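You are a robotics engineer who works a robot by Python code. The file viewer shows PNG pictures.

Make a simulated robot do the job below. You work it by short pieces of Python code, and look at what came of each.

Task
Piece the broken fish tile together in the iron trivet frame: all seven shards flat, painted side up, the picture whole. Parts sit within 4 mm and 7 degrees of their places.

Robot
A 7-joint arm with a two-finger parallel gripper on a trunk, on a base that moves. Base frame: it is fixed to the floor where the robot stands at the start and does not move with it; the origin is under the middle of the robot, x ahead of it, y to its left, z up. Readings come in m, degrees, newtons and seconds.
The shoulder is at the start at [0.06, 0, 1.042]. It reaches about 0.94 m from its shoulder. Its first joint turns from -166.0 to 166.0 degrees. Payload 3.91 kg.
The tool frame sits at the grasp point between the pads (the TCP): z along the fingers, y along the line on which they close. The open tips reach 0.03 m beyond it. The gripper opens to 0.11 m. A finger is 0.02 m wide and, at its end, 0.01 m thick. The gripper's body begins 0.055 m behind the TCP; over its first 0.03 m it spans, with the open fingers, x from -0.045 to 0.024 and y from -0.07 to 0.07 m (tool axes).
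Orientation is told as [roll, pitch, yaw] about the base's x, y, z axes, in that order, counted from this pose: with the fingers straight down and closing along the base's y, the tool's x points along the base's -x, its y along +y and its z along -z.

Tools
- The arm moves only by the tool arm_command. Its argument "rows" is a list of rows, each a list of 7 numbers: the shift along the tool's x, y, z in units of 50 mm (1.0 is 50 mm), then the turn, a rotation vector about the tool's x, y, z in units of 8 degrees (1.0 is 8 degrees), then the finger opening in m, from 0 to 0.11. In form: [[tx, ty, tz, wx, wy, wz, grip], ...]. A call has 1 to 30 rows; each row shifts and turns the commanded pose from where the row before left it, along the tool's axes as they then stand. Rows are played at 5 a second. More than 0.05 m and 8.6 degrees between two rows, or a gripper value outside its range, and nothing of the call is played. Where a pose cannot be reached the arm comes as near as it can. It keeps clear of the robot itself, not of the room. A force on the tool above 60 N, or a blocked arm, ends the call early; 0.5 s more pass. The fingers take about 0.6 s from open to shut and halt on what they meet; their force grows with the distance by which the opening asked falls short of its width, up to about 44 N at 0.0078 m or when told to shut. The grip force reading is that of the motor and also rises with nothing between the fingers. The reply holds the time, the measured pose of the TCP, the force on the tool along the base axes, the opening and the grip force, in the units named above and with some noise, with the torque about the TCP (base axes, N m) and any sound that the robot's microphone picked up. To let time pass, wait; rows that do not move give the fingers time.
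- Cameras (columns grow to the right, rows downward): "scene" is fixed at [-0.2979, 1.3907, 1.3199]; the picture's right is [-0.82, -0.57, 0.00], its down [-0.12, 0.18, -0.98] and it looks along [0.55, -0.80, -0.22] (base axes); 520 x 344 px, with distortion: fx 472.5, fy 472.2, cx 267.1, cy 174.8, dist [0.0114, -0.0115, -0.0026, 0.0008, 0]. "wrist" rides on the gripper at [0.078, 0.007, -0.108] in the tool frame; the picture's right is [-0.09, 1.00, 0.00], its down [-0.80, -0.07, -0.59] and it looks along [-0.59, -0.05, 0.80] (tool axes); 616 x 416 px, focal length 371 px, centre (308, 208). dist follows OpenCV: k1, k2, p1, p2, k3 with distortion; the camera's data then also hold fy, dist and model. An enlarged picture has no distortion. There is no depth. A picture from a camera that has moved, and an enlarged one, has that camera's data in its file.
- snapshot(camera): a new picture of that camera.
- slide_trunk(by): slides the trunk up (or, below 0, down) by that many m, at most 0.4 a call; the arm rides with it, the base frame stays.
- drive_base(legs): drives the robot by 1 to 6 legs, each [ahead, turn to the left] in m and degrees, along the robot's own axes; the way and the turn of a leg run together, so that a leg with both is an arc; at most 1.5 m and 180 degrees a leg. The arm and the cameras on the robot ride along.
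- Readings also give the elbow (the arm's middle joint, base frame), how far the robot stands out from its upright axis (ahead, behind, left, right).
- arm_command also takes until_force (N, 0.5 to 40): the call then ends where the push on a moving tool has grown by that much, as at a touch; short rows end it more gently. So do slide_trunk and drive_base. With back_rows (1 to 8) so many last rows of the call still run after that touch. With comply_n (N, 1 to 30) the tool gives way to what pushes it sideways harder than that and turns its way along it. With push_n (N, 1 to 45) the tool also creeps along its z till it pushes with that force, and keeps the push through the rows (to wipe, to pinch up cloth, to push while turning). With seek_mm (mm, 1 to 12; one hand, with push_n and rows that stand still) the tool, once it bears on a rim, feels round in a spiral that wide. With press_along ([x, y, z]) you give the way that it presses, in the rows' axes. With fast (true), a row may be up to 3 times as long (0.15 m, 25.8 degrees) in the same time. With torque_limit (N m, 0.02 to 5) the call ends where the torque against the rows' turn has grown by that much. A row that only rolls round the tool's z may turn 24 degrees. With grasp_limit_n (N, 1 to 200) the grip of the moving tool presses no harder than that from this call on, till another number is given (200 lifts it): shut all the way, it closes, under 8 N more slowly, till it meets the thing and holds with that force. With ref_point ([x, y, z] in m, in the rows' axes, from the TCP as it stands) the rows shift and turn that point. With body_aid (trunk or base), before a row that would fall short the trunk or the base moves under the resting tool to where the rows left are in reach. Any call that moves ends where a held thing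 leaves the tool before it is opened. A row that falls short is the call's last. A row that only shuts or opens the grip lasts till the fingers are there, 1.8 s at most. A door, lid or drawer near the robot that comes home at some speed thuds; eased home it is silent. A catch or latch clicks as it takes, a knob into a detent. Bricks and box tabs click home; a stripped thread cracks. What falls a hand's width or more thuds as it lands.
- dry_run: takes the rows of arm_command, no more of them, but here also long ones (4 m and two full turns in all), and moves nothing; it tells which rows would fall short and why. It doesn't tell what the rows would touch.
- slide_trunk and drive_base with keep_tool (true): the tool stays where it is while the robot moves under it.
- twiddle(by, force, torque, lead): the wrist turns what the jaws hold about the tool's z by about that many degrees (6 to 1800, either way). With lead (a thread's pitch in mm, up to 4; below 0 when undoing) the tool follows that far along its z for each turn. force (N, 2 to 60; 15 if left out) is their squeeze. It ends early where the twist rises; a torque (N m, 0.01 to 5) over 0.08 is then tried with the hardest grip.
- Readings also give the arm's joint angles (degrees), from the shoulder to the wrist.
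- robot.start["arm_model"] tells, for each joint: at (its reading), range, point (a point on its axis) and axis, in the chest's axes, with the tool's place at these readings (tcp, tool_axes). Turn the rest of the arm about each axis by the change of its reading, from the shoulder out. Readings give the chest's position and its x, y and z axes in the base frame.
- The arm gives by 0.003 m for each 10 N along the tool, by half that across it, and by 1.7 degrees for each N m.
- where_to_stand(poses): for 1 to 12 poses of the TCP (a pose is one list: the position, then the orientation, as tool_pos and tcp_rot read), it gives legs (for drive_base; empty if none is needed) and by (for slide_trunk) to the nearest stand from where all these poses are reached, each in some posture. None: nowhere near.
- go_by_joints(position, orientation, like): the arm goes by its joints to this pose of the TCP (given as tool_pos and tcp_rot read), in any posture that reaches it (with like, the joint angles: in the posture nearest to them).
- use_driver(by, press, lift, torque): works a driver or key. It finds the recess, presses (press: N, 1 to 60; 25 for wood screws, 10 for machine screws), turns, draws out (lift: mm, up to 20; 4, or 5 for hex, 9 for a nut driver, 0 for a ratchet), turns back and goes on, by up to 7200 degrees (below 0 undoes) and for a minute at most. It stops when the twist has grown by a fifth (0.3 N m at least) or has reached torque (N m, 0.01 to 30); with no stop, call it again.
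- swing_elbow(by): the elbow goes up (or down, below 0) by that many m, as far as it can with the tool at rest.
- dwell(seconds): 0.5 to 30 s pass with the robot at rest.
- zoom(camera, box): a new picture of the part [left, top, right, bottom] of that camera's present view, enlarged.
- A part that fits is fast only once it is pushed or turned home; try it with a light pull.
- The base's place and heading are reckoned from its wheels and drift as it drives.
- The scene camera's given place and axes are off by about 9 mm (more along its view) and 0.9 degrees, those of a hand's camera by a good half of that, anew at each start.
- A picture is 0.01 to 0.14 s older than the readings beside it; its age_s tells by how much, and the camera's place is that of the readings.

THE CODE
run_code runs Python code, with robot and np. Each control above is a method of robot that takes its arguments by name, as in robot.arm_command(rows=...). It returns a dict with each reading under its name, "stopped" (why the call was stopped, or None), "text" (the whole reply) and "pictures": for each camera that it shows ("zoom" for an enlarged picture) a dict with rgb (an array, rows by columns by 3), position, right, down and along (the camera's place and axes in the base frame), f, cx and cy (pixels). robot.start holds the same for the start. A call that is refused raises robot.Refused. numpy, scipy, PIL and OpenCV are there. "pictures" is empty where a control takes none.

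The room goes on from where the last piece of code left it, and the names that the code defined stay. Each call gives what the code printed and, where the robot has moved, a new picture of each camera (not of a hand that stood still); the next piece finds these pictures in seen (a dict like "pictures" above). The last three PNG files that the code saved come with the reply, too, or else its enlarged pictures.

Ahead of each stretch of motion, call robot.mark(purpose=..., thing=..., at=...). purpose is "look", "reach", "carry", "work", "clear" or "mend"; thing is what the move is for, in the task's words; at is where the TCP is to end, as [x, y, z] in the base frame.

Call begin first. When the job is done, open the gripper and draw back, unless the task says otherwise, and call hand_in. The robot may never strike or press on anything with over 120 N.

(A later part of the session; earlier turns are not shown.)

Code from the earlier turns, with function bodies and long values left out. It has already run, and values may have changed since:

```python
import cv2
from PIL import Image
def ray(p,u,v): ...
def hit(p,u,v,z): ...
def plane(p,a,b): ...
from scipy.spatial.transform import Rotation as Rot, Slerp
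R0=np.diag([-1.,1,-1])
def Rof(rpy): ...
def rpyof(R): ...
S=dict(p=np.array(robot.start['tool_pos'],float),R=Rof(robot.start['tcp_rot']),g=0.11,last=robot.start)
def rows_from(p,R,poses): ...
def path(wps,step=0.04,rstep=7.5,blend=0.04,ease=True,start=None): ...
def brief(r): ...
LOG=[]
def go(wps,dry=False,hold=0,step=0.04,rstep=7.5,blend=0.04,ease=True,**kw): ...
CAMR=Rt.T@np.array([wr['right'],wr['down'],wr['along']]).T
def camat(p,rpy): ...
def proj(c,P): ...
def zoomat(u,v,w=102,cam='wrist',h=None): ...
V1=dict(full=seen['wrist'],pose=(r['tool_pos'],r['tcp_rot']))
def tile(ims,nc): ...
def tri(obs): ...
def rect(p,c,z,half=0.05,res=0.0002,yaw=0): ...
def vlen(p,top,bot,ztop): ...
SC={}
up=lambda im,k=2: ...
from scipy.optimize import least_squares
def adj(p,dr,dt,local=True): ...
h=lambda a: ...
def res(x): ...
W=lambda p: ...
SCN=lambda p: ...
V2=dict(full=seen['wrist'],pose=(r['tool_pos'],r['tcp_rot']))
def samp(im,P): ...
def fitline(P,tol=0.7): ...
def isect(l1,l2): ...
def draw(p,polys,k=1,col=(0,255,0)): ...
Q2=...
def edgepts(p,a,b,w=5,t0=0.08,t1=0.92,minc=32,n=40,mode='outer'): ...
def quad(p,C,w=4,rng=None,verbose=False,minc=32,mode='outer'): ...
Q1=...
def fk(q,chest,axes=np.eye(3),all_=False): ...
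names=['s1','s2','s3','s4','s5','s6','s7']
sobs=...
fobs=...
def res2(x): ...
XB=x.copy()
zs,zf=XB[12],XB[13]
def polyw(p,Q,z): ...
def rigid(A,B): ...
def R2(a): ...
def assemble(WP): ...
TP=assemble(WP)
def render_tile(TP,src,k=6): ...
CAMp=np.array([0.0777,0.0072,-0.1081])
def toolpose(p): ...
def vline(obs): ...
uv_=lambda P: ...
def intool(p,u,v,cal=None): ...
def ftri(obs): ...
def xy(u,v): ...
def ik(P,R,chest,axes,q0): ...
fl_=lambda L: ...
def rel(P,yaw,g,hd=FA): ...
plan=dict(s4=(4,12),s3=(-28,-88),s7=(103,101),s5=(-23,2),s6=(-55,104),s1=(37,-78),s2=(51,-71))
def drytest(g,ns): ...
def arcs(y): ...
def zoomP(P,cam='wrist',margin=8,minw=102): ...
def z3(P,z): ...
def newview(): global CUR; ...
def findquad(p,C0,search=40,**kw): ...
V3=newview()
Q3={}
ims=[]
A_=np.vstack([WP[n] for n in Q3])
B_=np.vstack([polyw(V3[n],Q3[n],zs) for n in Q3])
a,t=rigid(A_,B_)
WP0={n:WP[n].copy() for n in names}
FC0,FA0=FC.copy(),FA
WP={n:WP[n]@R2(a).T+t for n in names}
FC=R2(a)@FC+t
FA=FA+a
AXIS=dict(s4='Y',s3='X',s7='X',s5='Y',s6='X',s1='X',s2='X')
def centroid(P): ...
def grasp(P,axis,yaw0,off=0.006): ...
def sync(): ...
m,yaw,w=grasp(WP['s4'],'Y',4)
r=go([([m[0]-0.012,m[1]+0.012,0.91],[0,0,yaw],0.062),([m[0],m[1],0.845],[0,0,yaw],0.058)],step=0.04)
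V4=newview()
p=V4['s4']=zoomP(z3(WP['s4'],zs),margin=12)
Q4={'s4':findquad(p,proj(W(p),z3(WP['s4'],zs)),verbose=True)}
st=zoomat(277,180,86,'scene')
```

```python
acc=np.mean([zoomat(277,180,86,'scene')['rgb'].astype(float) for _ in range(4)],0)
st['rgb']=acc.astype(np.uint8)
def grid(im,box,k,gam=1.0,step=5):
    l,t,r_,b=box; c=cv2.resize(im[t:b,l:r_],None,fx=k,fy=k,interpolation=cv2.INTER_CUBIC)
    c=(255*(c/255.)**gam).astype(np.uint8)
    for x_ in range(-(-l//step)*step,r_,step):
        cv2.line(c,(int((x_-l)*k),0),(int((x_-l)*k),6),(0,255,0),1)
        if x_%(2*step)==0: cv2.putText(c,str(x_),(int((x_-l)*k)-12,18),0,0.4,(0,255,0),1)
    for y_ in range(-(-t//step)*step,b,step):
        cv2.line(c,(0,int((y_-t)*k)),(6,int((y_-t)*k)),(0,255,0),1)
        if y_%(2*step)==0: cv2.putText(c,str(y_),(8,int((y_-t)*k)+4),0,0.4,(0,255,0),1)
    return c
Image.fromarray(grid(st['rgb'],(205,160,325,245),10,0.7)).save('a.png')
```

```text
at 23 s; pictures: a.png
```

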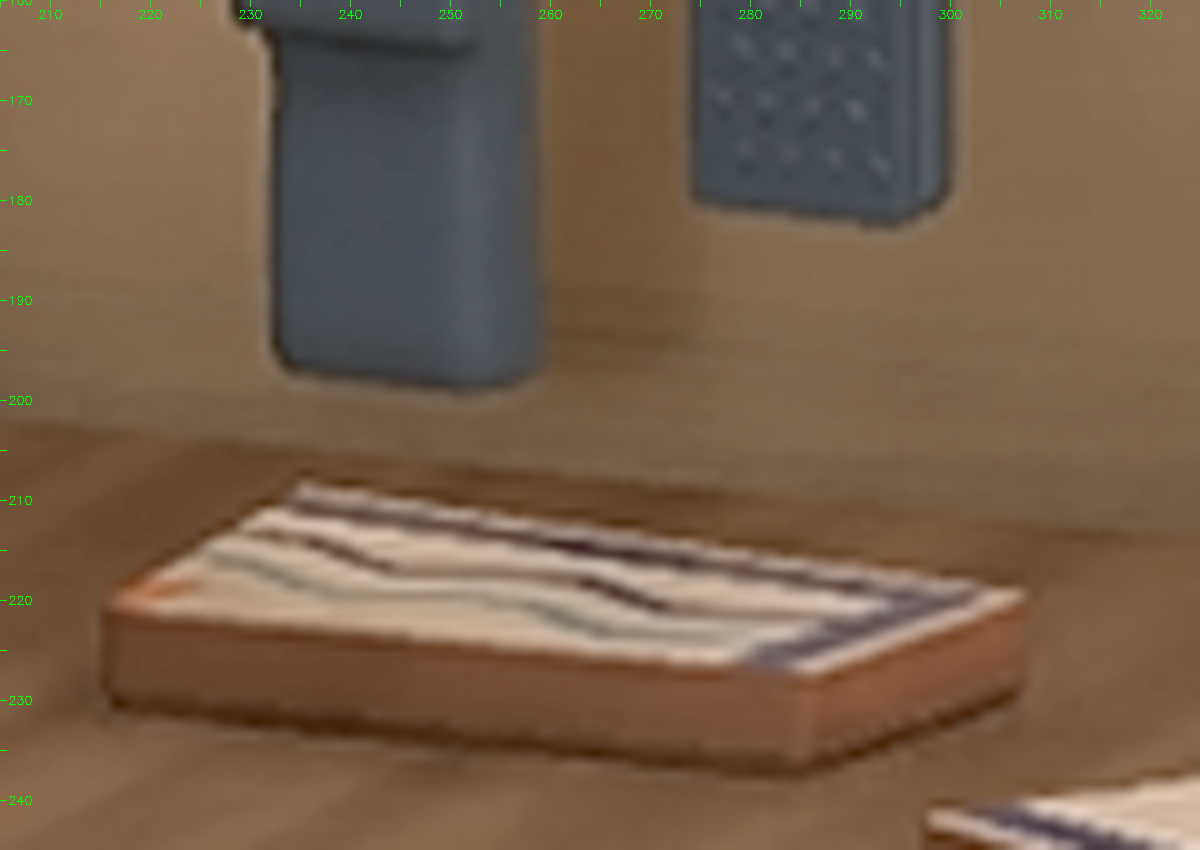

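```python
def nompose(V):
    P1,R1=toolpose(V['full']); q=V['read']
    P=(P1+np.array(q['tool_pos']))/2; R=R1@Rot.from_rotvec(0.5*Rot.from_matrix(R1.T@Rof(q['tcp_rot'])).as_rotvec()).as_matrix()
    return P,R
U_,_,Vt_=np.linalg.svd(CAMR); CAMR=U_@Vt_
def camof(p,P,R,he):
    C=R@CAMR@Rot.from_rotvec(he[:3]).as_matrix(); q={k:p[k] for k in ('f','cx','cy')}
    q['position']=P+R@(CAMp+CAMR@he[3:6]); q['right'],q['down'],q['along']=C.T; return q
V1['read']=LOG[0]; V2['read']=LOG[1]
VIEWS=[dict(V=V1,Q=Q1,post=False),dict(V=V2,Q=Q2,post=False),dict(V=V3,Q=Q3,post=True),dict(V=V4,Q=Q4,post=True)]
FINGER=[(V2['tl'],325.5,77.5,-1,0.1001),(V1['tips'],195.5,80.5,-1,0.0061),(V2['tr'],258.5,66,1,0.1001),(V1['tips'],413.5,62.5,1,0.0061),(V4['tl'],303.5,83.5,-1,0.0581),(V4['tr'],291,62,1,0.0581)]
sobs2=dict(sobs); SC['st']=st
for i,uv in enumerate([(307.8,219.3),(235.0,208.2),(215.3,220.6),(286.2,227.4)]): sobs2['s4',i]=('st',uv)
def unpack(x):
    d=dict(he=x[0:6],sc=x[6:12],zs=x[12],zf=x[13],dr=x[14:17],fin=x[17:20],fr=x[20:24],P=x[24:80].reshape(7,4,2),v=x[80:].reshape(-1,6)); return d
def vpose(d,k):
    P,R=VIEWS[k]['nom']; return P+d['v'][k,:3],Rot.from_rotvec(d['v'][k,3:]).as_matrix()@R
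SQ=np.array([[-1,-1],[-1,1],[1,1],[1,-1]])/2
def res3(x,show=False):
    d=unpack(x); o={}; s=lambda p: adj(p,d['sc'][:3],d['sc'][3:])
    post=lambda P: (P-[0.35,-0.15])@R2(d['dr'][2]).T+[0.35,-0.15]+d['dr'][:2]
    for k,v in enumerate(VIEWS):
        P,R=vpose(d,k)
        for n,Q in v['Q'].items():
            X=d['P'][names.index(n)]; X=post(X) if v['post'] else X
            o[k,n]=(proj(camof(v['V'][n],P,R,d['he']),z3(X,d['zs']))-Q).ravel()/0.7
    for (n,i),(c,uv) in sobs2.items(): o['sc',n,i]=(proj(s(SC[c]),np.r_[d['P'][names.index(n),i],d['zs']])[0]-uv)/(0.3 if c=='st' else 1.0)
    Pf=z3(SQ*d['fr'][3]@R2(d['fr'][2]).T+d['fr'][:2],d['zf'])
    for Pq,(k,uv,stv) in zip(Pf,fobs):
        o['f',k]=np.r_[proj(camof(V1[k],*vpose(d,0),d['he']),Pq)[0]-uv,proj(s(SC['a']),Pq)[0]-stv]
    o['f2']=proj(camof(V2['fr'],*vpose(d,1),d['he']),Pf[3])[0]-(104,170.5)
    for j,(p,u,v,sg,g) in enumerate(FINGER):
        o['fin',j]=(proj(camof(p,np.zeros(3),np.eye(3),d['he']),[d['fin'][0],sg*(g/2+d['fin'][1]),d['fin'][2]])[0]-(u,v))/1.5
    o['finp']=(d['fin']-[0.0105,0.004,0.0298])/[0.0008,0.002,0.0003]
    P,R=vpose(d,3); Tq=P+np.array([[-0.0102,-0.0297,0.03],[0.0102,-0.0297,0.03]])@R.T
    Tq[:,:2]=(Tq[:,:2]-[0.35,-0.15]-d['dr'][:2])@R2(d['dr'][2])+[0.35,-0.15]
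    o['tips']=((proj(s(st),Tq)-[(274,181),(295.5,183)])/[0.7,0.3]).ravel()
    P,R=vpose(d,0); o['tip1']=(proj(s(SC['tip']),P+R@[0,0,0.03])[0]-(247,293))/2
    o['pri']=np.r_[d['he'][:3]/0.006,d['he'][3:]/0.004,d['sc'][:3]/0.01,d['sc'][3:]/[0.006,0.006,0.012],d['dr']/[0.01,0.01,0.02]]
    o['v']=(d['v']/np.r_[[0.0006]*3,[0.0012]*3]).ravel()
    if show:
        for k,v in o.items():
            if np.abs(v).max()>1.5: print(k,np.round(v,1))
    return np.concatenate(list(o.values()))
for v in VIEWS: v['nom']=nompose(v['V'])
x0=np.r_[XB[:14],-0.0015,0.003,0,0.0105,0.004,0.03,FC0,FA0,0.147,np.array([WP0[n] for n in names]).ravel(),np.zeros(6*len(VIEWS))]
s_=least_squares(res3,x0,loss='soft_l1',x_scale=0.001,max_nfev=40); X3=s_.x; sd=np.sqrt(np.diag(np.linalg.inv(s_.jac.T@s_.jac)))
D=unpack(X3); np.set_printoptions(suppress=True,linewidth=160)
for k in ('he','sc','zs','zf','dr','fin','fr','v'): print(k,np.round(D[k],4),'+-',np.round(unpack(sd)[k],4) if k!='v' else '')
_=res3(X3,True); P,R=vpose(D,3); print('tool',P,'gap',P[2]-0.03-D['zs'])
TPn=assemble({n:D['P'][i] for i,n in enumerate(names)}); print(TPn['s4'].round(2),TP['s4'].round(2))
```

```text
he [ 0.0016  0.0029  0.0001  0.0024 -0.0032  0.005 ] +- [0.0017 0.0014 0.001  0.0002 0.0005 0.0005]
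sc [ 0.0161 -0.0013  0.0157 -0.0024 -0.0002 -0.0058] +- [0.0008 0.0015 0.0015 0.0029 0.0017 0.0051]
zs 0.7896 +- 0.0009
zf 0.8016 +- 0.0009
dr [-0.0002  0.0036 -0.0023] +- [0.0009 0.0011 0.0016]
fin [0.01   0.0041 0.0296] +- [0.0005 0.0001 0.0003]
fr [ 0.6993 -0.0017  0.1139  0.1471] +- [0.0008 0.0008 0.0018 0.0004]
v [[ 0.     -0.0002  0.0001 -0.0002  0.0003 -0.0005]
 [-0.      0.0002 -0.001   0.      0.0003  0.0007]
 [-0.0002 -0.     -0.0001  0.0003 -0.0003 -0.0004]
 [ 0.0002  0.      0.0006  0.     -0.0002  0.0002]] +- 
('sc', 's4', 1) [0.7 2.2]
('sc', 's6', 1) [ 0.5 -1.7]
pri [ 0.3  0.5  0.   0.6 -0.8  1.3  1.6 -0.1  1.6 -0.4 -0.  -0.5 -0.   0.4 -0.1]
v [ 0.  -0.3  0.2 -0.2  0.2 -0.4 -0.1  0.3 -1.6  0.   0.3  0.6 -0.3 -0.1 -0.1  0.2 -0.3 -0.3  0.3  0.1  1.1  0.  -0.2  0.2]
tool [ 0.92631094 -0.47202205  0.8446932 ] gap 0.025053338345703557
size,gap [132.20795495   1.54804115] res [ 0.05 -0.02 -0.02  0.02 -0.06  0.05 -0.05  0.08  0.02 -0.04  0.03 -0.05 -0.07  0.06  0.12  0.18 -0.13  0.03 -0.02 -0.05  0.02  0.16 -0.15 -0.05  0.07 -0.01
 -0.02  0.    0.01  0.02 -0.01 -0.    0.03  0.    0.    0.03 -0.03  0.03 -0.02]
[[-66.09 -66.05]
 [  5.18 -66.17]
 [ -4.91 -23.56]
 [-66.08 -34.8 ]] [[-66.41 -66.3 ]
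 [  4.94 -66.48]
 [ -5.11 -23.9 ]
 [-66.42 -35.15]]
at 23 s; pictures: none, as the robot has not moved
```

```python
HE=D['he'].copy(); TP=TPn; zs=float(D['zs']); zf=float(D['zf'])
post=lambda P: (P-[0.35,-0.15])@R2(D['dr'][2]).T+[0.35,-0.15]+D['dr'][:2]
WP={n:post(D['P'][i]) for i,n in enumerate(names)}; FC=post(D['fr'][:2]); FA=TA=D['fr'][2]+D['dr'][2]; FOUT=float(D['fr'][3])
def newview():
    global CUR
    CUR=dict(full=robot.snapshot(camera='wrist')['pictures']['wrist'],read=S['last']); CUR['nom']=nompose(CUR); return CUR
def W(p): return camof(p,*CUR['nom'],HE)
def sync():
    P1,R1=CUR['nom']; e=rpyof(R1); e[2]+=360*np.round((S['e'][2]-e[2])/360)
    S['p']=P1.copy(); S['e']=e; S['R']=Rof(e)
SH={n:(TP[n]-TP[n].mean(0))/1000 for n in names}
def pnp(p,Q,n,z0,tilt=False,wts=None):
    c=W(p); P=np.array([hit(c,*uv,z0)[:2] for uv in Q]); a,t=rigid(SH[n],P)
    def X(y):
        Rr=Rot.from_rotvec([y[4],y[5],0]).as_matrix()@Rot.from_euler('z',y[3]).as_matrix()
        return z3(SH[n],0)@Rr.T+y[:3]
    f=lambda y: np.r_[(proj(c,X(y))-Q).ravel(),y[4:]*(1 if tilt else 1e5)]
    s=least_squares(f,np.r_[t,z0,a,0,0],x_scale=0.001)
    return dict(c=s.x[:3],a=s.x[3],tilt=np.degrees(s.x[4:]),P=X(s.x),rms=np.sqrt(np.mean(s.fun[:8]**2)))
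def see(n,P3,z0,margin=12,search=40,**kw):
    p=zoomP(P3,margin=margin); Q=findquad(p,proj(W(p),P3),search=search,**kw); m=pnp(p,Q,n,z0); m['p']=p; m['Q']=Q; mt=pnp(p,Q,n,z0,True)
    print(n,'c',m['c'].round(4),'a',round(np.degrees(m['a']),2),'rms',round(m['rms'],2),'| tilt',mt['tilt'].round(1),'z',mt['c'][2].round(4),'rms',round(mt['rms'],2),'| tips above top',round(1000*(CUR['nom'][0][2]-0.03-m['c'][2]),2))
    m['t']=mt; return m
newview(); sync(); M=see('s4',z3(WP['s4'],zs),zs)
m,yaw,w=grasp(M['P'][:,:2],'Y',4); zg=M['c'][2]+0.03-0.0043; print(m,yaw,w,zg,S['p'],S['e'])
r=go([([m[0],m[1],zg],[0,0,yaw],w+0.012)],step=0.012)
newview(); M=see('s4',M['P'],M['c'][2]); print(grasp(M['P'][:,:2],'Y',4),CUR['nom'][0])
Image.fromarray(draw(M['p'],[M['Q']])).save('a.png')
```

```text
s4 c [ 0.9314 -0.4714  0.7888] a -1.43 rms 0.09 | tilt [0.  0.1] z 0.7889 rms 0.08 | tips above top 25.25
[ 0.92724777 -0.47155617] 3.729310904869237 0.03830704307969147 0.8145091534834819 [ 0.92610569 -0.47205739  0.84405573] [-0.12034179  0.00242204  3.75789694]
{'stopped': None, 'time_s': 23.7, 'tool_pos': [0.926, -0.4699, 0.8189], 'tcp_rot': [0.0, 0.0, 3.8], 'wrist_force': [-1.6, -0.7, 6.9], 'gripper_width': 0.0507, 'finger_force': 0.1, 'joint angles': [14.3, 61.1, -31.0, 72.4, 33.3, 55.3, -54.0], 'elbow': [0.7141, -0.2472, 1.1971]}
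s4 c [ 0.9294 -0.4736  0.7851] a -1.77 rms 1.12 | tilt [-0.8  1.3] z 0.7864 rms 0.39 | tips above top 4.22
(array([ 0.92523543, -0.47374619]), np.float64(3.388240832490766), np.float64(0.038307043079691745)) [ 0.92599465 -0.47022007  0.81935883]
at 24 s; pictures: scene, wrist, a.png
```

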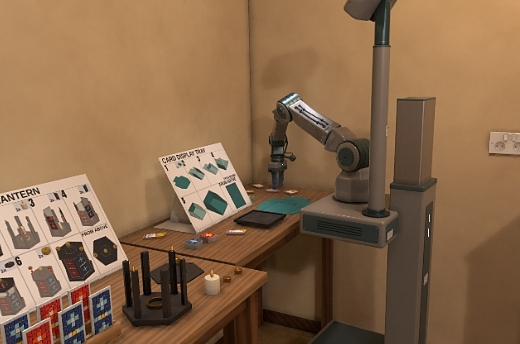

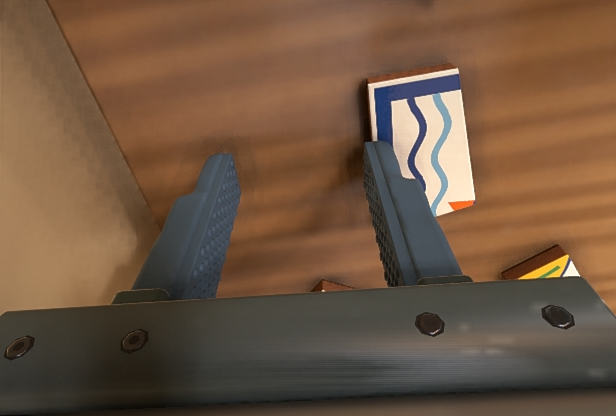

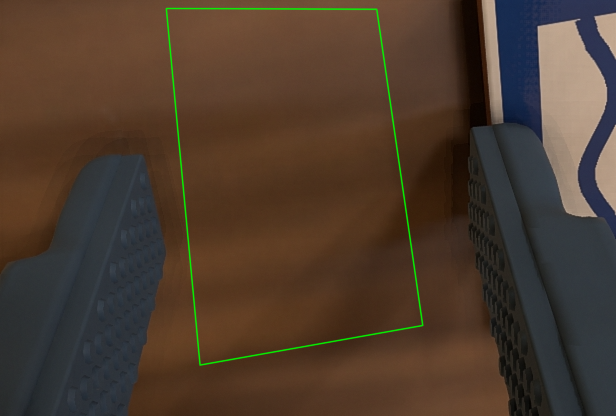

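```python
print(r['text'])
p=zoomat(420,140,260); st2=zoomat(277,180,86,'scene')
Image.fromarray(p['rgb']).save('a.png'); Image.fromarray(up(st2['rgb'])).save('b.png')
Pq=np.array([hit(W(CUR['full']),u,v,0.789) for u,v in [(368,81),(381,232),(474,205),(458,68)]]); print(Pq, Pq.mean(0))
```

```text
time_s: 23.7
tool_pos: [0.926, -0.4699, 0.8189]
tcp_rot: [0.0, 0.0, 3.8]
wrist_force: [-1.6, -0.7, 6.9]
torque: [0.23, 0.08, 0.08]
gripper_width: 0.0507
finger_force: 0.1
joint angles: [14.3, 61.1, -31.0, 72.4, 33.3, 55.3, -54.0]
elbow: [0.7141, -0.2472, 1.1971]
joints allow a turn about the tool's z of: [240.0, -170.0]
trunk travel left (down, up): [-0.487, 0.123]
robot x, y, heading: [0.3205, -0.1497, 0.8]
stands out: [0.658, 0.259, 0.258, 0.387]
chest position: [0.3208, -0.1473, 1.0409]
chest axes: [[0.9999, 0.012, 0.0006], [-0.012, 0.9999, -0.0003], [-0.0006, 0.0003, 1.0]]
[[ 0.89076344 -0.44492276  0.789     ]
 [ 0.96085071 -0.43358734  0.789     ]
 [ 0.94620262 -0.39398196  0.789     ]
 [ 0.88694118 -0.4139711   0.789     ]] [ 0.92118949 -0.42161579  0.789     ]
at 24 s; pictures: a.png, b.png
```

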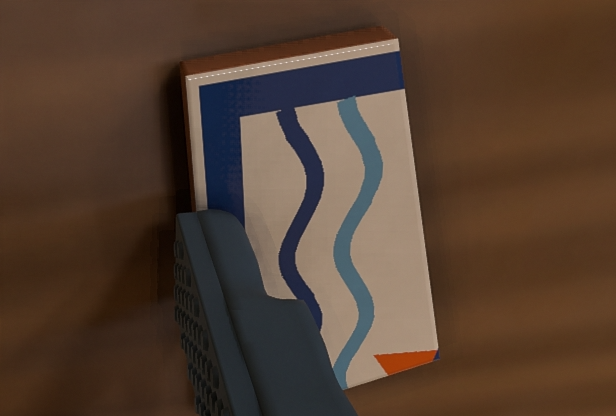

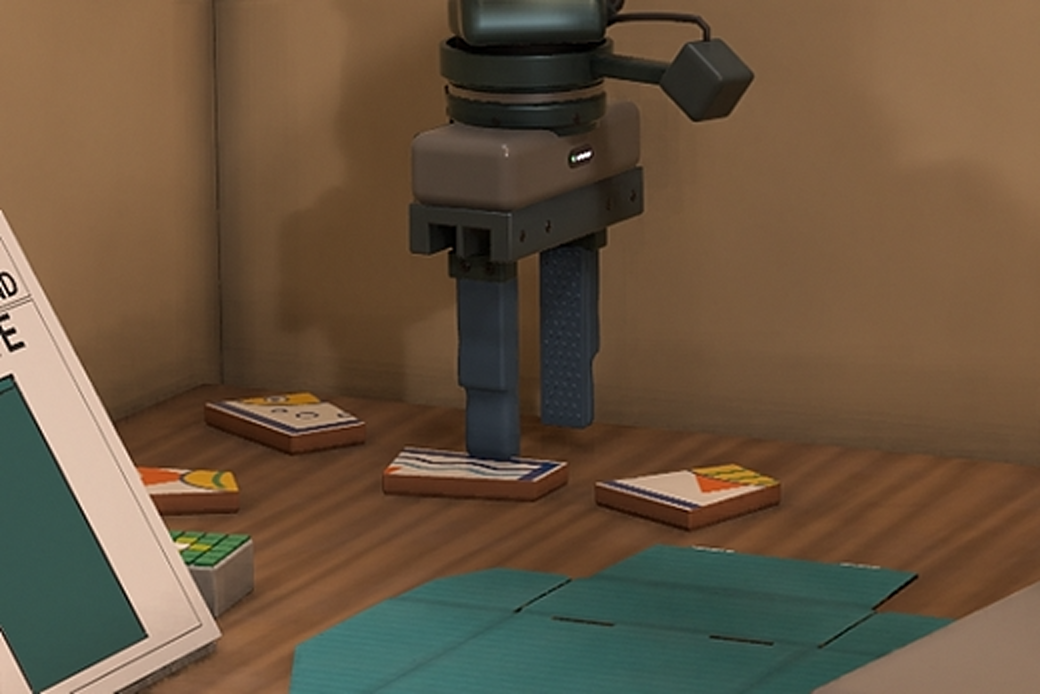

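```python
Q=quad(p,[(186,76),(222,425),(439,358),(398,39)],rng={0:(0.03,0.36),1:(0.62,0.95)},verbose=True)
M=pnp(p,Q,'s4',zs); print(M['c'],np.degrees(M['a']),M['rms'],'tips above top',CUR['nom'][0][2]-0.03-M['c'][2])
WP['s4']=M['P'][:,:2]
m,yaw,w=grasp(WP['s4'],'Y',10); print(m,yaw,w)
robot.mark(purpose='mend',thing='bottom-left shard',at=[float(m[0]),float(m[1]),0.815])
r=go([([S['p'][0],S['p'][1],0.838],[0,0,S['e'][2]],0.0507),([m[0],m[1],0.836],[0,0,yaw],0.056)],step=0.02,blend=0.012)
newview(); sync(); M=see('s4',z3(WP['s4'],zs),zs); Image.fromarray(draw(M['p'],[M['Q']])).save('a.png')
```

```text
[40, 40, 36, 40]
[ 0.92172315 -0.42145383  0.78897637] 8.946345179883219 0.16658244036831468 tips above top 0.00038246867234481563
[ 0.91765764 -0.42239436] 14.100983870916934 0.038307043079691606
{'stopped': None, 'time_s': 25.4, 'tool_pos': [0.9159, -0.4202, 0.8353], 'tcp_rot': [0.1, -0.1, 14.0], 'wrist_force': [0.9, -0.6, 0.0], 'gripper_width': 0.056, 'finger_force': 0.0, 'joint angles': [10.2, 54.5, -28.7, 81.8, 30.2, 51.4, -61.1], 'elbow': [0.699, -0.2178, 1.236]}
s4 c [ 0.9224 -0.4217  0.7889] a 8.95 rms 0.06 | tilt [-0. -0.] z 0.7888 rms 0.05 | tips above top 17.71
at 25 s; pictures: scene, wrist, a.png
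```

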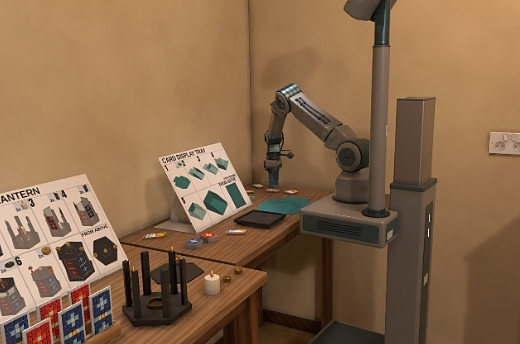

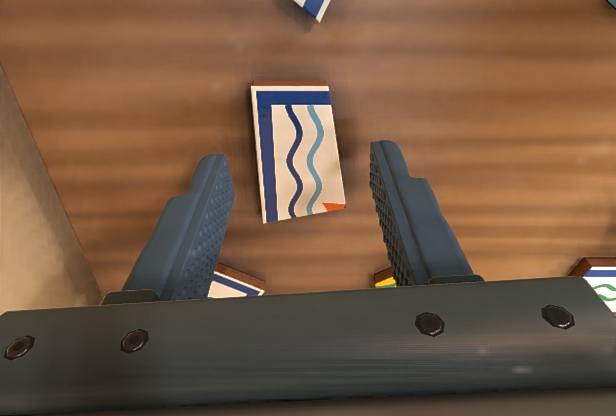

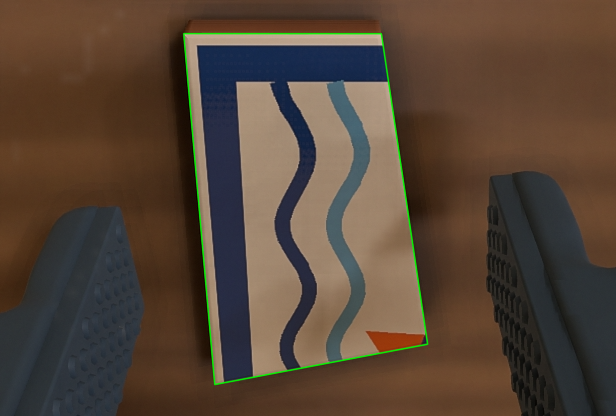

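```python
TIP=0.0304
def descend_grip(n,M,yaw0,depth=0.0042,off=0.006,force=15,e01=(0,0)):
    m,yaw,w=grasp(M['P'][:,:2],AXIS[n],yaw0,off); zg=M['c'][2]+TIP-depth
    r=go([([m[0],m[1],zg],[*e01,yaw],S['g'])],step=0.012,until_force=4)
    newview(); M2=see(n,M['P'],M['c'][2]); m2,yaw2,_=grasp(M2['P'][:,:2],AXIS[n],yaw0,off)
    P,R=CUR['nom']; err=(m2-P[:2])*1000; dep=(M2['c'][2]+TIP-P[2])*1000; print('xy err',err.round(2),'depth',round(dep,2))
    Image.fromarray(draw(M2['p'],[M2['Q']])).save('a.png')
    if r['stopped'] or M2['rms']>0.8 or np.linalg.norm(err)>2.5 or abs(dep-depth*1000)>0.9: print('NOT closing'); return M2,False
    r=robot.arm_command(rows=[[0,0,0,0,0,0,0.0]],grasp_limit_n=force); S['g']=0.0; S['last']=r; LOG.append(r); brief(r)
    newview(); M3=see(n,M2['P'],M2['c'][2],search=20); Image.fromarray(draw(M3['p'],[M3['Q']])).save('a.png')
    return M3,True
robot.mark(purpose='reach',thing='bottom-left shard',at=[0.918,-0.422,0.815])
M,ok=descend_grip('s4',M,14)
```

```text
{'stopped': None, 'time_s': 26.8, 'tool_pos': [0.9176, -0.421, 0.8148], 'tcp_rot': [0.1, -0.1, 14.0], 'wrist_force': [-0.4, -0.2, -0.8], 'gripper_width': 0.056, 'finger_force': 0.0, 'joint angles': [10.1, 57.0, -28.9, 81.3, 32.2, 50.0, -62.3], 'elbow': [0.7118, -0.2195, 1.2207]}
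s4 c [ 0.9223 -0.4213  0.7894] a 8.9 rms 0.15 | tilt [-0.1  0. ] z 0.7895 rms 0.14 | tips above top -3.99
xy err [-0.03 -0.4 ] depth 4.39
{'stopped': None, 'time_s': 28.6, 'tool_pos': [0.9183, -0.4215, 0.8144], 'tcp_rot': [0.1, 0.0, 14.0], 'wrist_force': [-0.6, 1.0, -0.1], 'gripper_width': 0.0375, 'finger_force': 12.6, 'joint angles': [10.2, 57.1, -28.9, 81.2, 32.1, 50.1, -62.2], 'elbow': [0.7104, -0.22, 1.2203]}
s4 c [ 0.9222 -0.4214  0.789 ] a 8.99 rms 0.14 | tilt [-0.1  0. ] z 0.789 rms 0.13 | tips above top -4.48
at 29 s; pictures: scene, wrist, a.png
```

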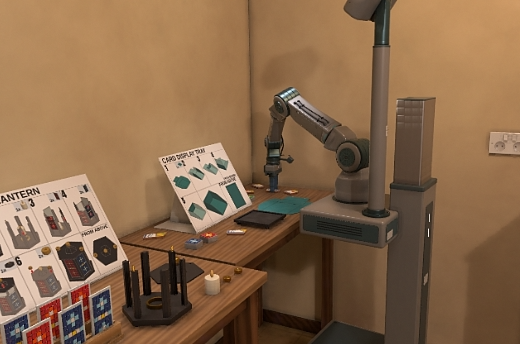

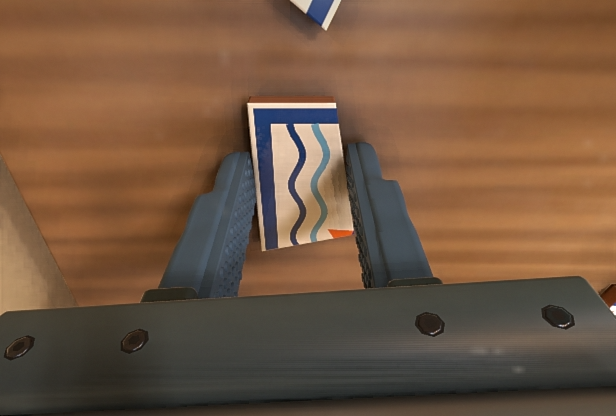

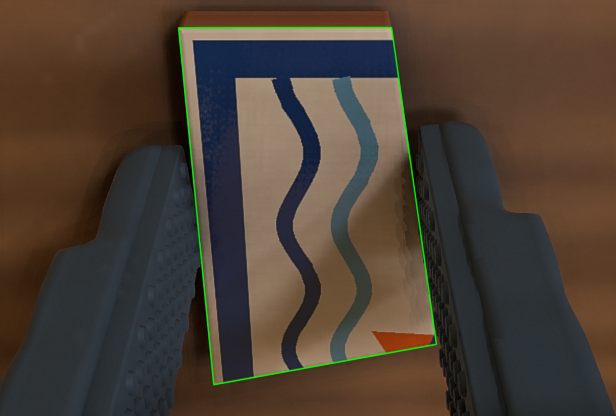

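```python
def inhand(M):
    P,R=CUR['nom']; return (M['t']['P']-P)@R
def target(n,shift=(0,0)): return FC+(TP[n]+np.array(shift))/1000@R2(TA).T
def place_pose(H,n,yaw0,shift=(0,0)):
    """TCP xy and yaw that bring the in-hand outline H (tool frame) over its place"""
    a,t=rigid((H@R0.T)[:,:2],target(n,shift)); yaw=np.degrees(a); yaw+=360*np.round((yaw0-yaw)/360); return t,yaw
sync(); H=inhand(M); print(H.round(4)); t,yaw=place_pose(H,'s4',12); print(t,yaw)
p0=S['p'].copy(); y0=S['e'][2]
wps=[([p0[0],p0[1],0.875],[0,0,y0],0),([t[0]+0.005,t[1]-0.01,0.88],[0,0,yaw],0),([t[0],t[1],0.844],[0,0,yaw],0)]
robot.mark(purpose='carry',thing='bottom-left shard',at=[float(t[0]),float(t[1]),0.831])
r=go(wps,step=0.035,blend=0.035)
newview(); P,R=CUR['nom']; M=see('s4',P+H@R.T,P[2]-0.026,search=20); print((inhand(M)-H).round(4))
Image.fromarray(draw(M['p'],[M['Q']])).save('a.png')
```

```text
[[ 0.031  -0.0155  0.0254]
 [-0.04   -0.0219  0.0255]
 [-0.0336  0.0215  0.0256]
 [ 0.0283  0.0156  0.0255]]
[ 0.6685226  -0.05053839] 11.39065737099146
{'stopped': None, 'time_s': 32.4, 'tool_pos': [0.6668, -0.0508, 0.8445], 'tcp_rot': [-0.1, 0.2, 11.5], 'wrist_force': [-0.2, -0.6, -1.2], 'gripper_width': 0.0373, 'finger_force': 12.3, 'joint angles': [-42.4, 24.5, -26.7, 143.5, 37.0, 18.1, -28.6], 'elbow': [0.5311, -0.0308, 1.3727]}
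s4 c [ 0.6707 -0.0499  0.8196] a 6.5 rms 0.25 | tilt [-0.2  0.1] z 0.8197 rms 0.19 | tips above top -4.38
[[ 0.0001  0.      0.    ]
 [ 0.0001  0.     -0.0001]
 [ 0.0001  0.     -0.0001]
 [ 0.0001  0.      0.    ]]
at 32 s; pictures: scene, wrist, a.png
```

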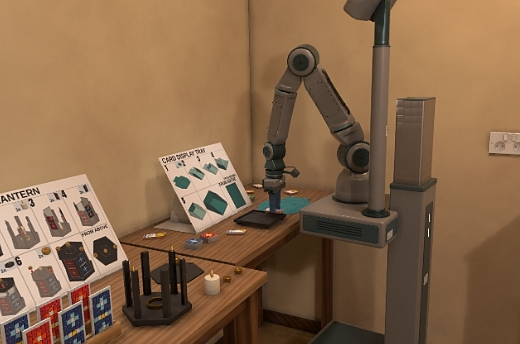

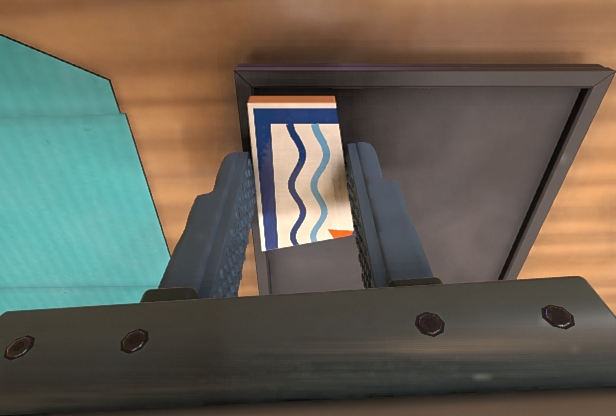

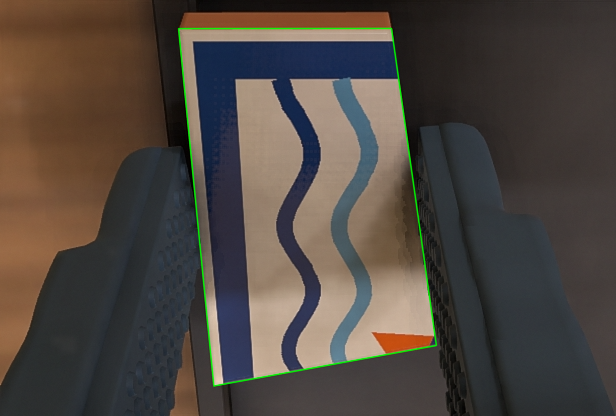

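```python
FZ={}
for n,(u,v) in dict(a=(265,90),b=(570,90),c=(270,262),d=(515,250)).items(): FZ[n]=zoomat(u,v)
gm=lambda im,g=0.55:(255*(im/255.)**g).astype(np.uint8)
def fsq(side,z,fc=None,fa=None): return z3(SQ*side@R2(FA if fa is None else fa).T+(FC if fc is None else fc),z)
Image.fromarray(tile([gm(FZ[n]['rgb']) for n in FZ],2)).save('a.png')
Image.fromarray(tile([draw(dict(rgb=gm(FZ[n]['rgb'])),[proj(W(FZ[n]),fsq(s,z)) for s,z in ((FOUT,zf),(0.1337,zf))]) for n in FZ],2)).save('b.png')
st3=zoomat(265,210,86,'scene'); Image.fromarray(up(st3['rgb'])).save('c.png')
```

```text
at 32 s; pictures: a.png, b.png, c.png
```

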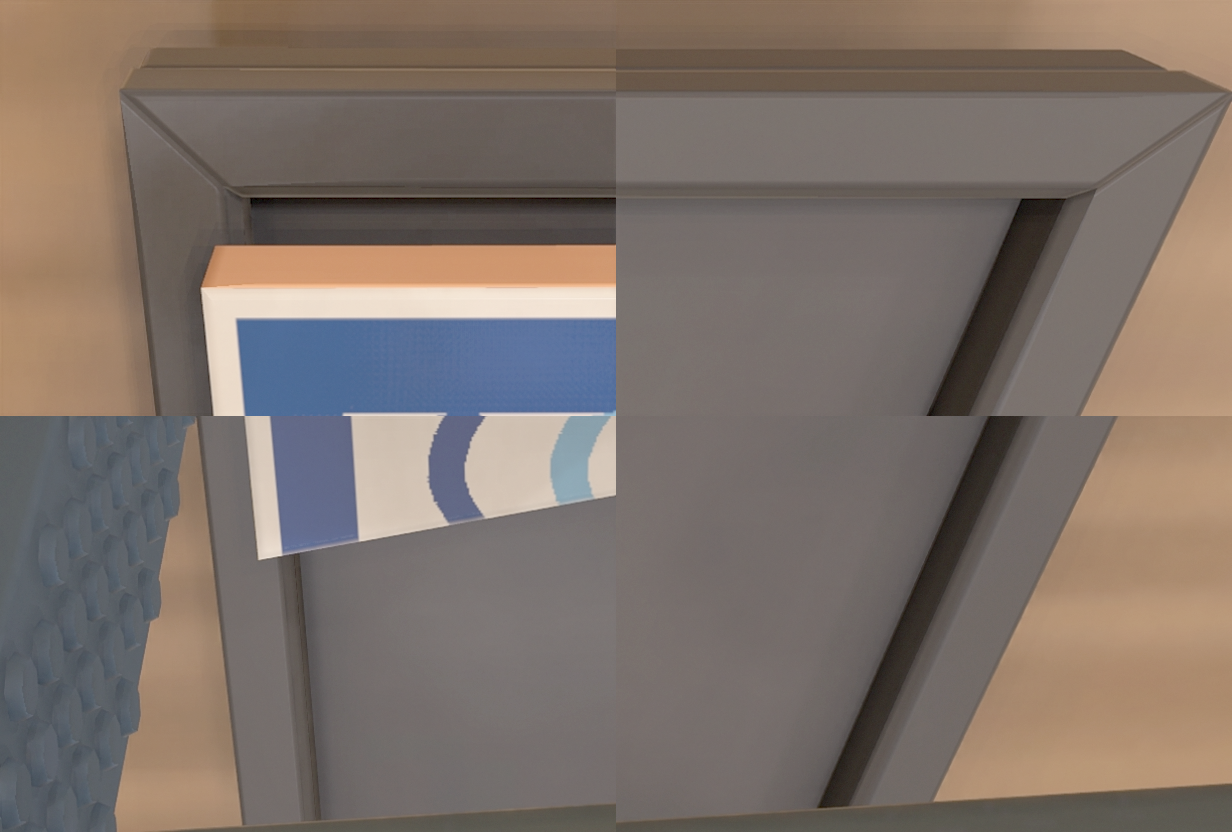

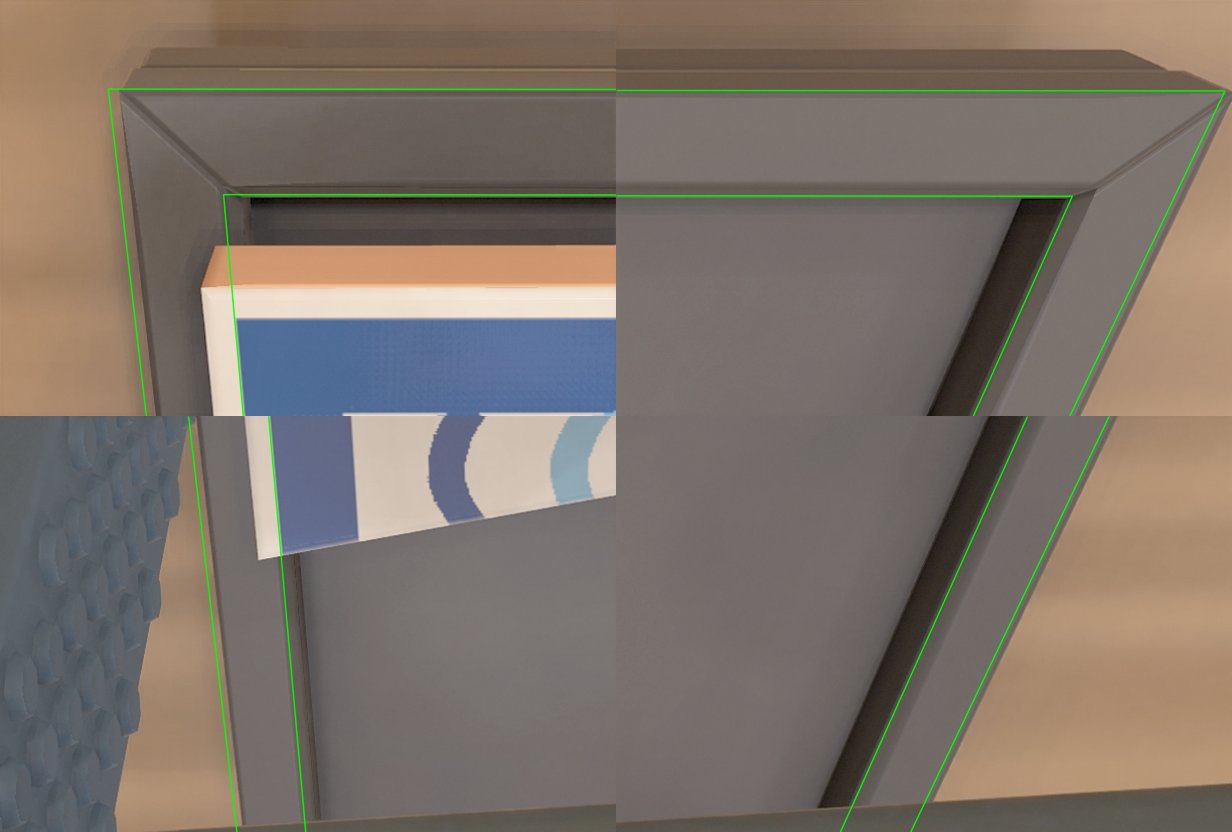

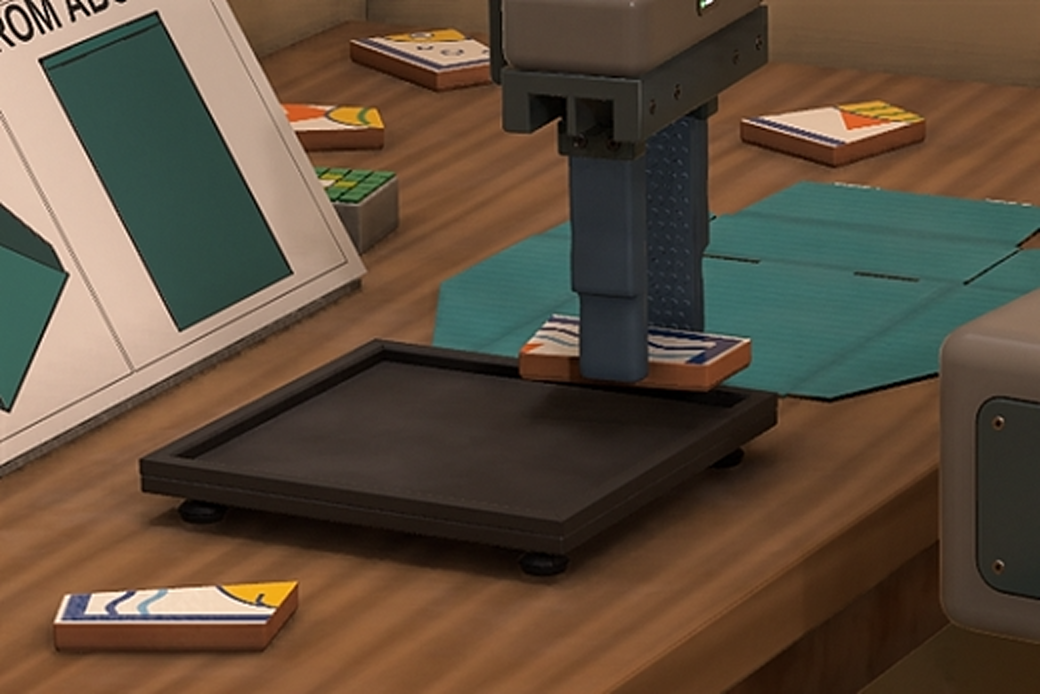

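```python
def linepts(p,P0,P1,w=16,minc=8,mode='max',t0=0,t1=1,n=200):
    a,b=proj(W(p),np.array([P0,P1])); return edgepts(p,a,b,w,t0,t1,minc,n,mode)
Fo=fsq(FOUT,zf)   # 0 near-right, 1 near-left, 2 far-left, 3 far-right
E=[]
for k,(i,j),ymin,ymax in [('a',(0,3),110,400),('c',(0,3),120,400),('b',(1,2),120,400),('d',(1,2),10,370)]:
    Pp=linepts(FZ[k],Fo[i],Fo[j],minc=20); Pp=Pp[(Pp[:,1]>ymin)&(Pp[:,1]<ymax)]; E.append((k,i,j,fitline(Pp)[2])); print(k,len(Pp),len(E[-1][3]))
def pldist(c,A,B,Pp):
    a,b=proj(c,np.array([A,B])); d=(b-a)/np.linalg.norm(b-a); return (Pp-a)@[-d[1],d[0]]
def rf(y):
    F_=fsq(FOUT,y[3],y[:2],y[2]); o=[]
    for k,i,j,Pp in E: o+=list(pldist(W(FZ[k]),F_[i],F_[j],Pp)/np.sqrt(len(Pp))*3)
    o+=list(proj(W(FZ['a']),F_[0])[0]-(120.5,92))+list(proj(W(FZ['b']),F_[1])[0]-(617,93))
    return np.array(o)
s=least_squares(rf,np.r_[FC,FA,zf],x_scale=0.001); print(s.x,np.degrees(s.x[2]),FC,np.degrees(FA),zf,np.round(s.fun[-4:],1),np.abs(s.fun[:-4]).max())
yF=s.x
loc=lambda P:((P[:2]-yF[:2])@R2(yF[2])*1000).round(2)
for nm,ua,ub in [('chamfer top',(226,188),(482,188.5)),('wall top',(243,198),(448,199))]:
    for dz in (0,-0.0005,-0.001,-0.0015): print(nm,dz,loc(hit(W(FZ['a']),*ua,yF[3]+dz)),loc(hit(W(FZ['b']),*ub,yF[3]+dz)))
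for dz in (-0.004,-0.0045,-0.005): print('floor',dz,loc(hit(W(FZ['b']),407,200,yF[3]+dz)),loc(hit(W(FZ['d']),203,391,yF[3]+dz)),loc(hit(W(FZ['c']),321,400,yF[3]+dz)))
print('shard top',M['c'][2],'tool',CUR['nom'][0])
```

```text
a 40 40
c 37 37
b 38 38
d 48 48
[0.69959528 0.00178909 0.111303   0.80168179] 6.3771918767940665 [0.69950031 0.00112095] 6.394797550091897 0.8016175218606175 [-1.5 -0.3  1.8  1.4] 0.23531656266974782
chamfer top 0 [-67.46 -67.32] [-67.56  67.58]
chamfer top -0.0005 [-67.29 -67.39] [-67.4   67.96]
chamfer top -0.001 [-67.13 -67.47] [-67.24  68.35]
chamfer top -0.0015 [-66.97 -67.54] [-67.07  68.74]
wall top 0 [-66.8  -66.27] [-66.87  65.66]
wall top -0.0005 [-66.64 -66.34] [-66.71  66.04]
wall top -0.001 [-66.47 -66.41] [-66.54  66.42]
wall top -0.0015 [-66.31 -66.48] [-66.38  66.8 ]
floor -0.004 [-65.48  65.98] [46.93 66.05] [ 58.55 -66.41]
floor -0.0045 [-65.32  66.35] [47.47 66.42] [ 59.12 -66.48]
floor -0.005 [-65.15  66.72] [48.01 66.79] [ 59.7  -66.55]
shard top 0.8195909764305145 tool [ 0.6672327  -0.05047152  0.84521097]
at 32 s; pictures: none, as the robot has not moved
```

```python
FC=yF[:2].copy(); FA=TA=float(yF[2]); ZF=float(yF[3]); FDEP=0.0045
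sync(); H=inhand(M); t,yaw=place_pose(H,'s4',12,(0.2,0.2)); zp=ZF+TIP+0.0003; print(t,yaw,zp,S['p'],S['e'])
r=go([([t[0],t[1],zp+0.007],[0,0,yaw],0),([t[0],t[1],zp],[0,0,yaw],0)],step=0.004,blend=0.002,until_force=3)
newview(); P,R=CUR['nom']; M=see('s4',P+H@R.T,P[2]-0.026,search=20)
for n,(u,v) in dict(a=(265,105),b=(570,105),c=(270,262),d=(530,250)).items(): FZ[n]=zoomat(u,v)
Image.fromarray(tile([draw(dict(rgb=gm(FZ[n]['rgb'])),[proj(W(FZ[n]),fsq(s,z)) for s,z in ((FOUT,ZF),(0.135,ZF))]) for n in FZ],2)).save('b.png')
```

```text
[ 0.66883369 -0.04963324] 11.364864843010597 0.8323817876920888 [ 0.6672327  -0.05047152  0.84521097] [-0.04161378  0.23906375 11.46108555]
{'stopped': None, 'time_s': 33.8, 'tool_pos': [0.6676, -0.0501, 0.8323], 'tcp_rot': [0.3, -0.1, 11.4], 'wrist_force': [-0.4, 0.3, 0.1], 'gripper_width': 0.0373, 'finger_force': 12.5, 'joint angles': [-38.1, 26.2, -22.1, 143.5, 40.4, 15.3, -32.0], 'elbow': [0.5469, -0.0306, 1.3641]}
s4 c [ 0.6712 -0.0493  0.8064] a 6.43 rms 0.24 | tilt [ 0.1 -0.2] z 0.8062 rms 0.16 | tips above top -4.78
at 34 s; pictures: scene, wrist, b.png
```

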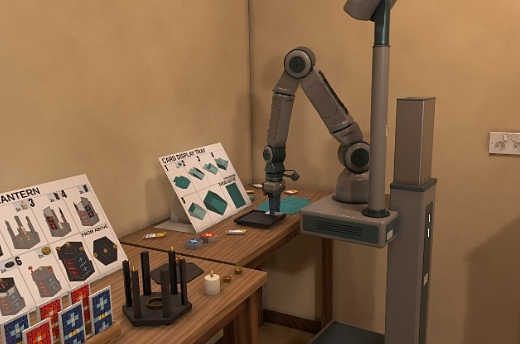

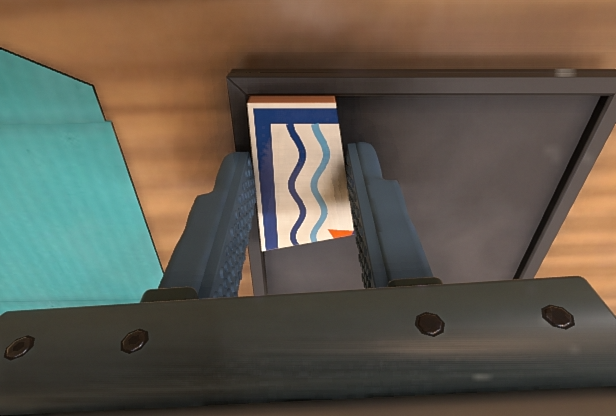

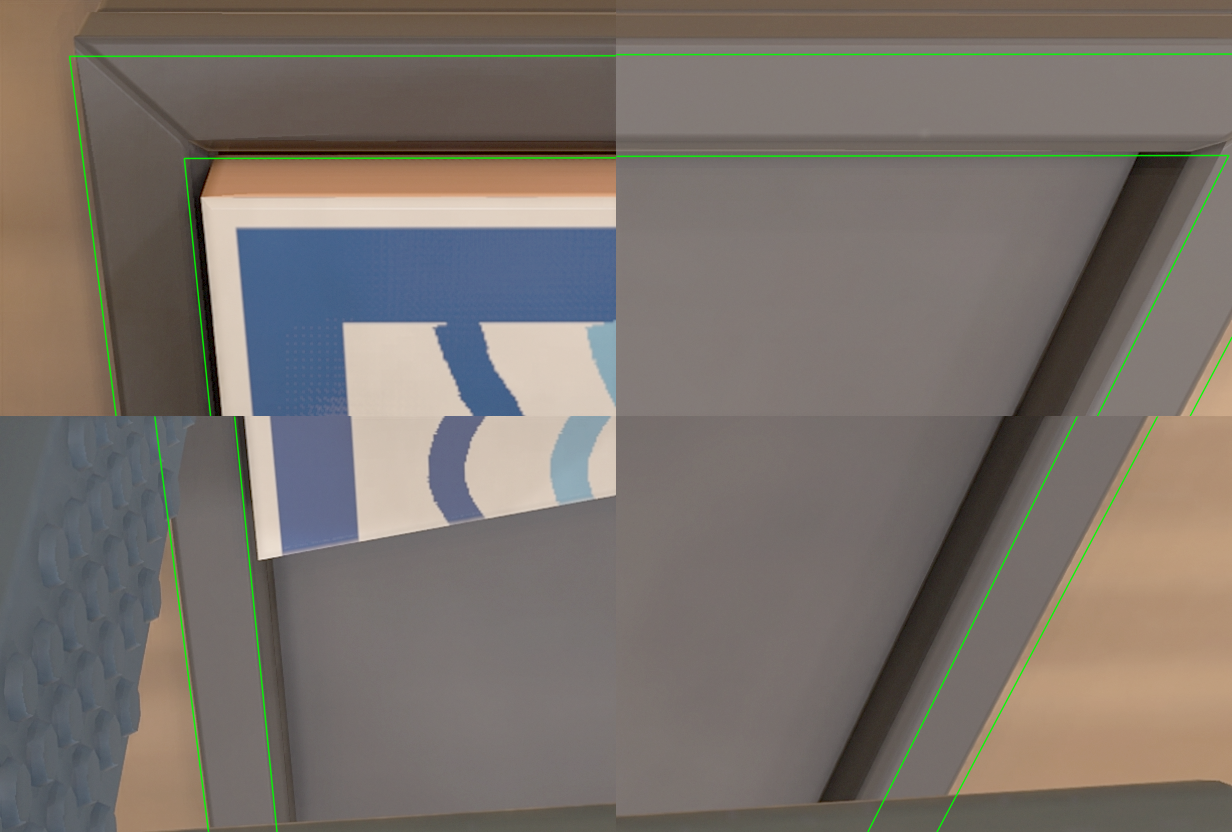

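```python
def mosaic():
    T_=[robot.zoom(camera='wrist',box=[154*i,104*j,154*i+154,104*j+104])['pictures']['zoom'] for j in range(3) for i in range(4)]
    p=dict(T_[0]); p['rgb']=tile([t['rgb'] for t in T_],4); return p
def zc(u,v,w=102):
    hh=w*416/616; l=int(round(min(max(0,u-w/2),616-w))); t=int(round(min(max(0,v-hh/2),416-hh))); k=616/w
    return dict(f=FZ['a']['f'],cx=(308-l)*k,cy=(208-t)*k)
print(zc(265,105),{k:FZ['a'][k] for k in('f','cx','cy')})
Pp,Rp=np.array([0.6672327,-0.05047152,0.84521097]),Rof([-0.04161378,0.23906375,11.46108555])
for dz in (-0.008,-0.009,-0.010): print(dz,loc(hit(camof(zc(265,90),Pp,Rp,HE),152,48,ZF+dz)),loc(hit(camof(zc(570,90),Pp,Rp,HE),506,50,ZF+dz)))
MO=mosaic(); print({k:MO[k] for k in('f','cx','cy')},MO['rgb'].shape)
Image.fromarray(cv2.resize(MO['rgb'],None,fx=0.5,fy=0.5,interpolation=cv2.INTER_AREA)).save('a.png')
```

```text
{'f': 2242.0, 'cx': 567.6862745098039, 'cy': 827.3725490196078} {'f': 2242.0, 'cx': 567.7, 'cy': 830.0}
-0.008 [-73.94 -72.61] [-73.98  71.24]
-0.009 [-73.67 -72.78] [-73.72  72.  ]
-0.01 [-73.41 -72.96] [-73.45  72.76]
{'f': 1485.0, 'cx': 1232.0, 'cy': 832.0} (1248, 2464, 3)
at 34 s; pictures: a.png
```

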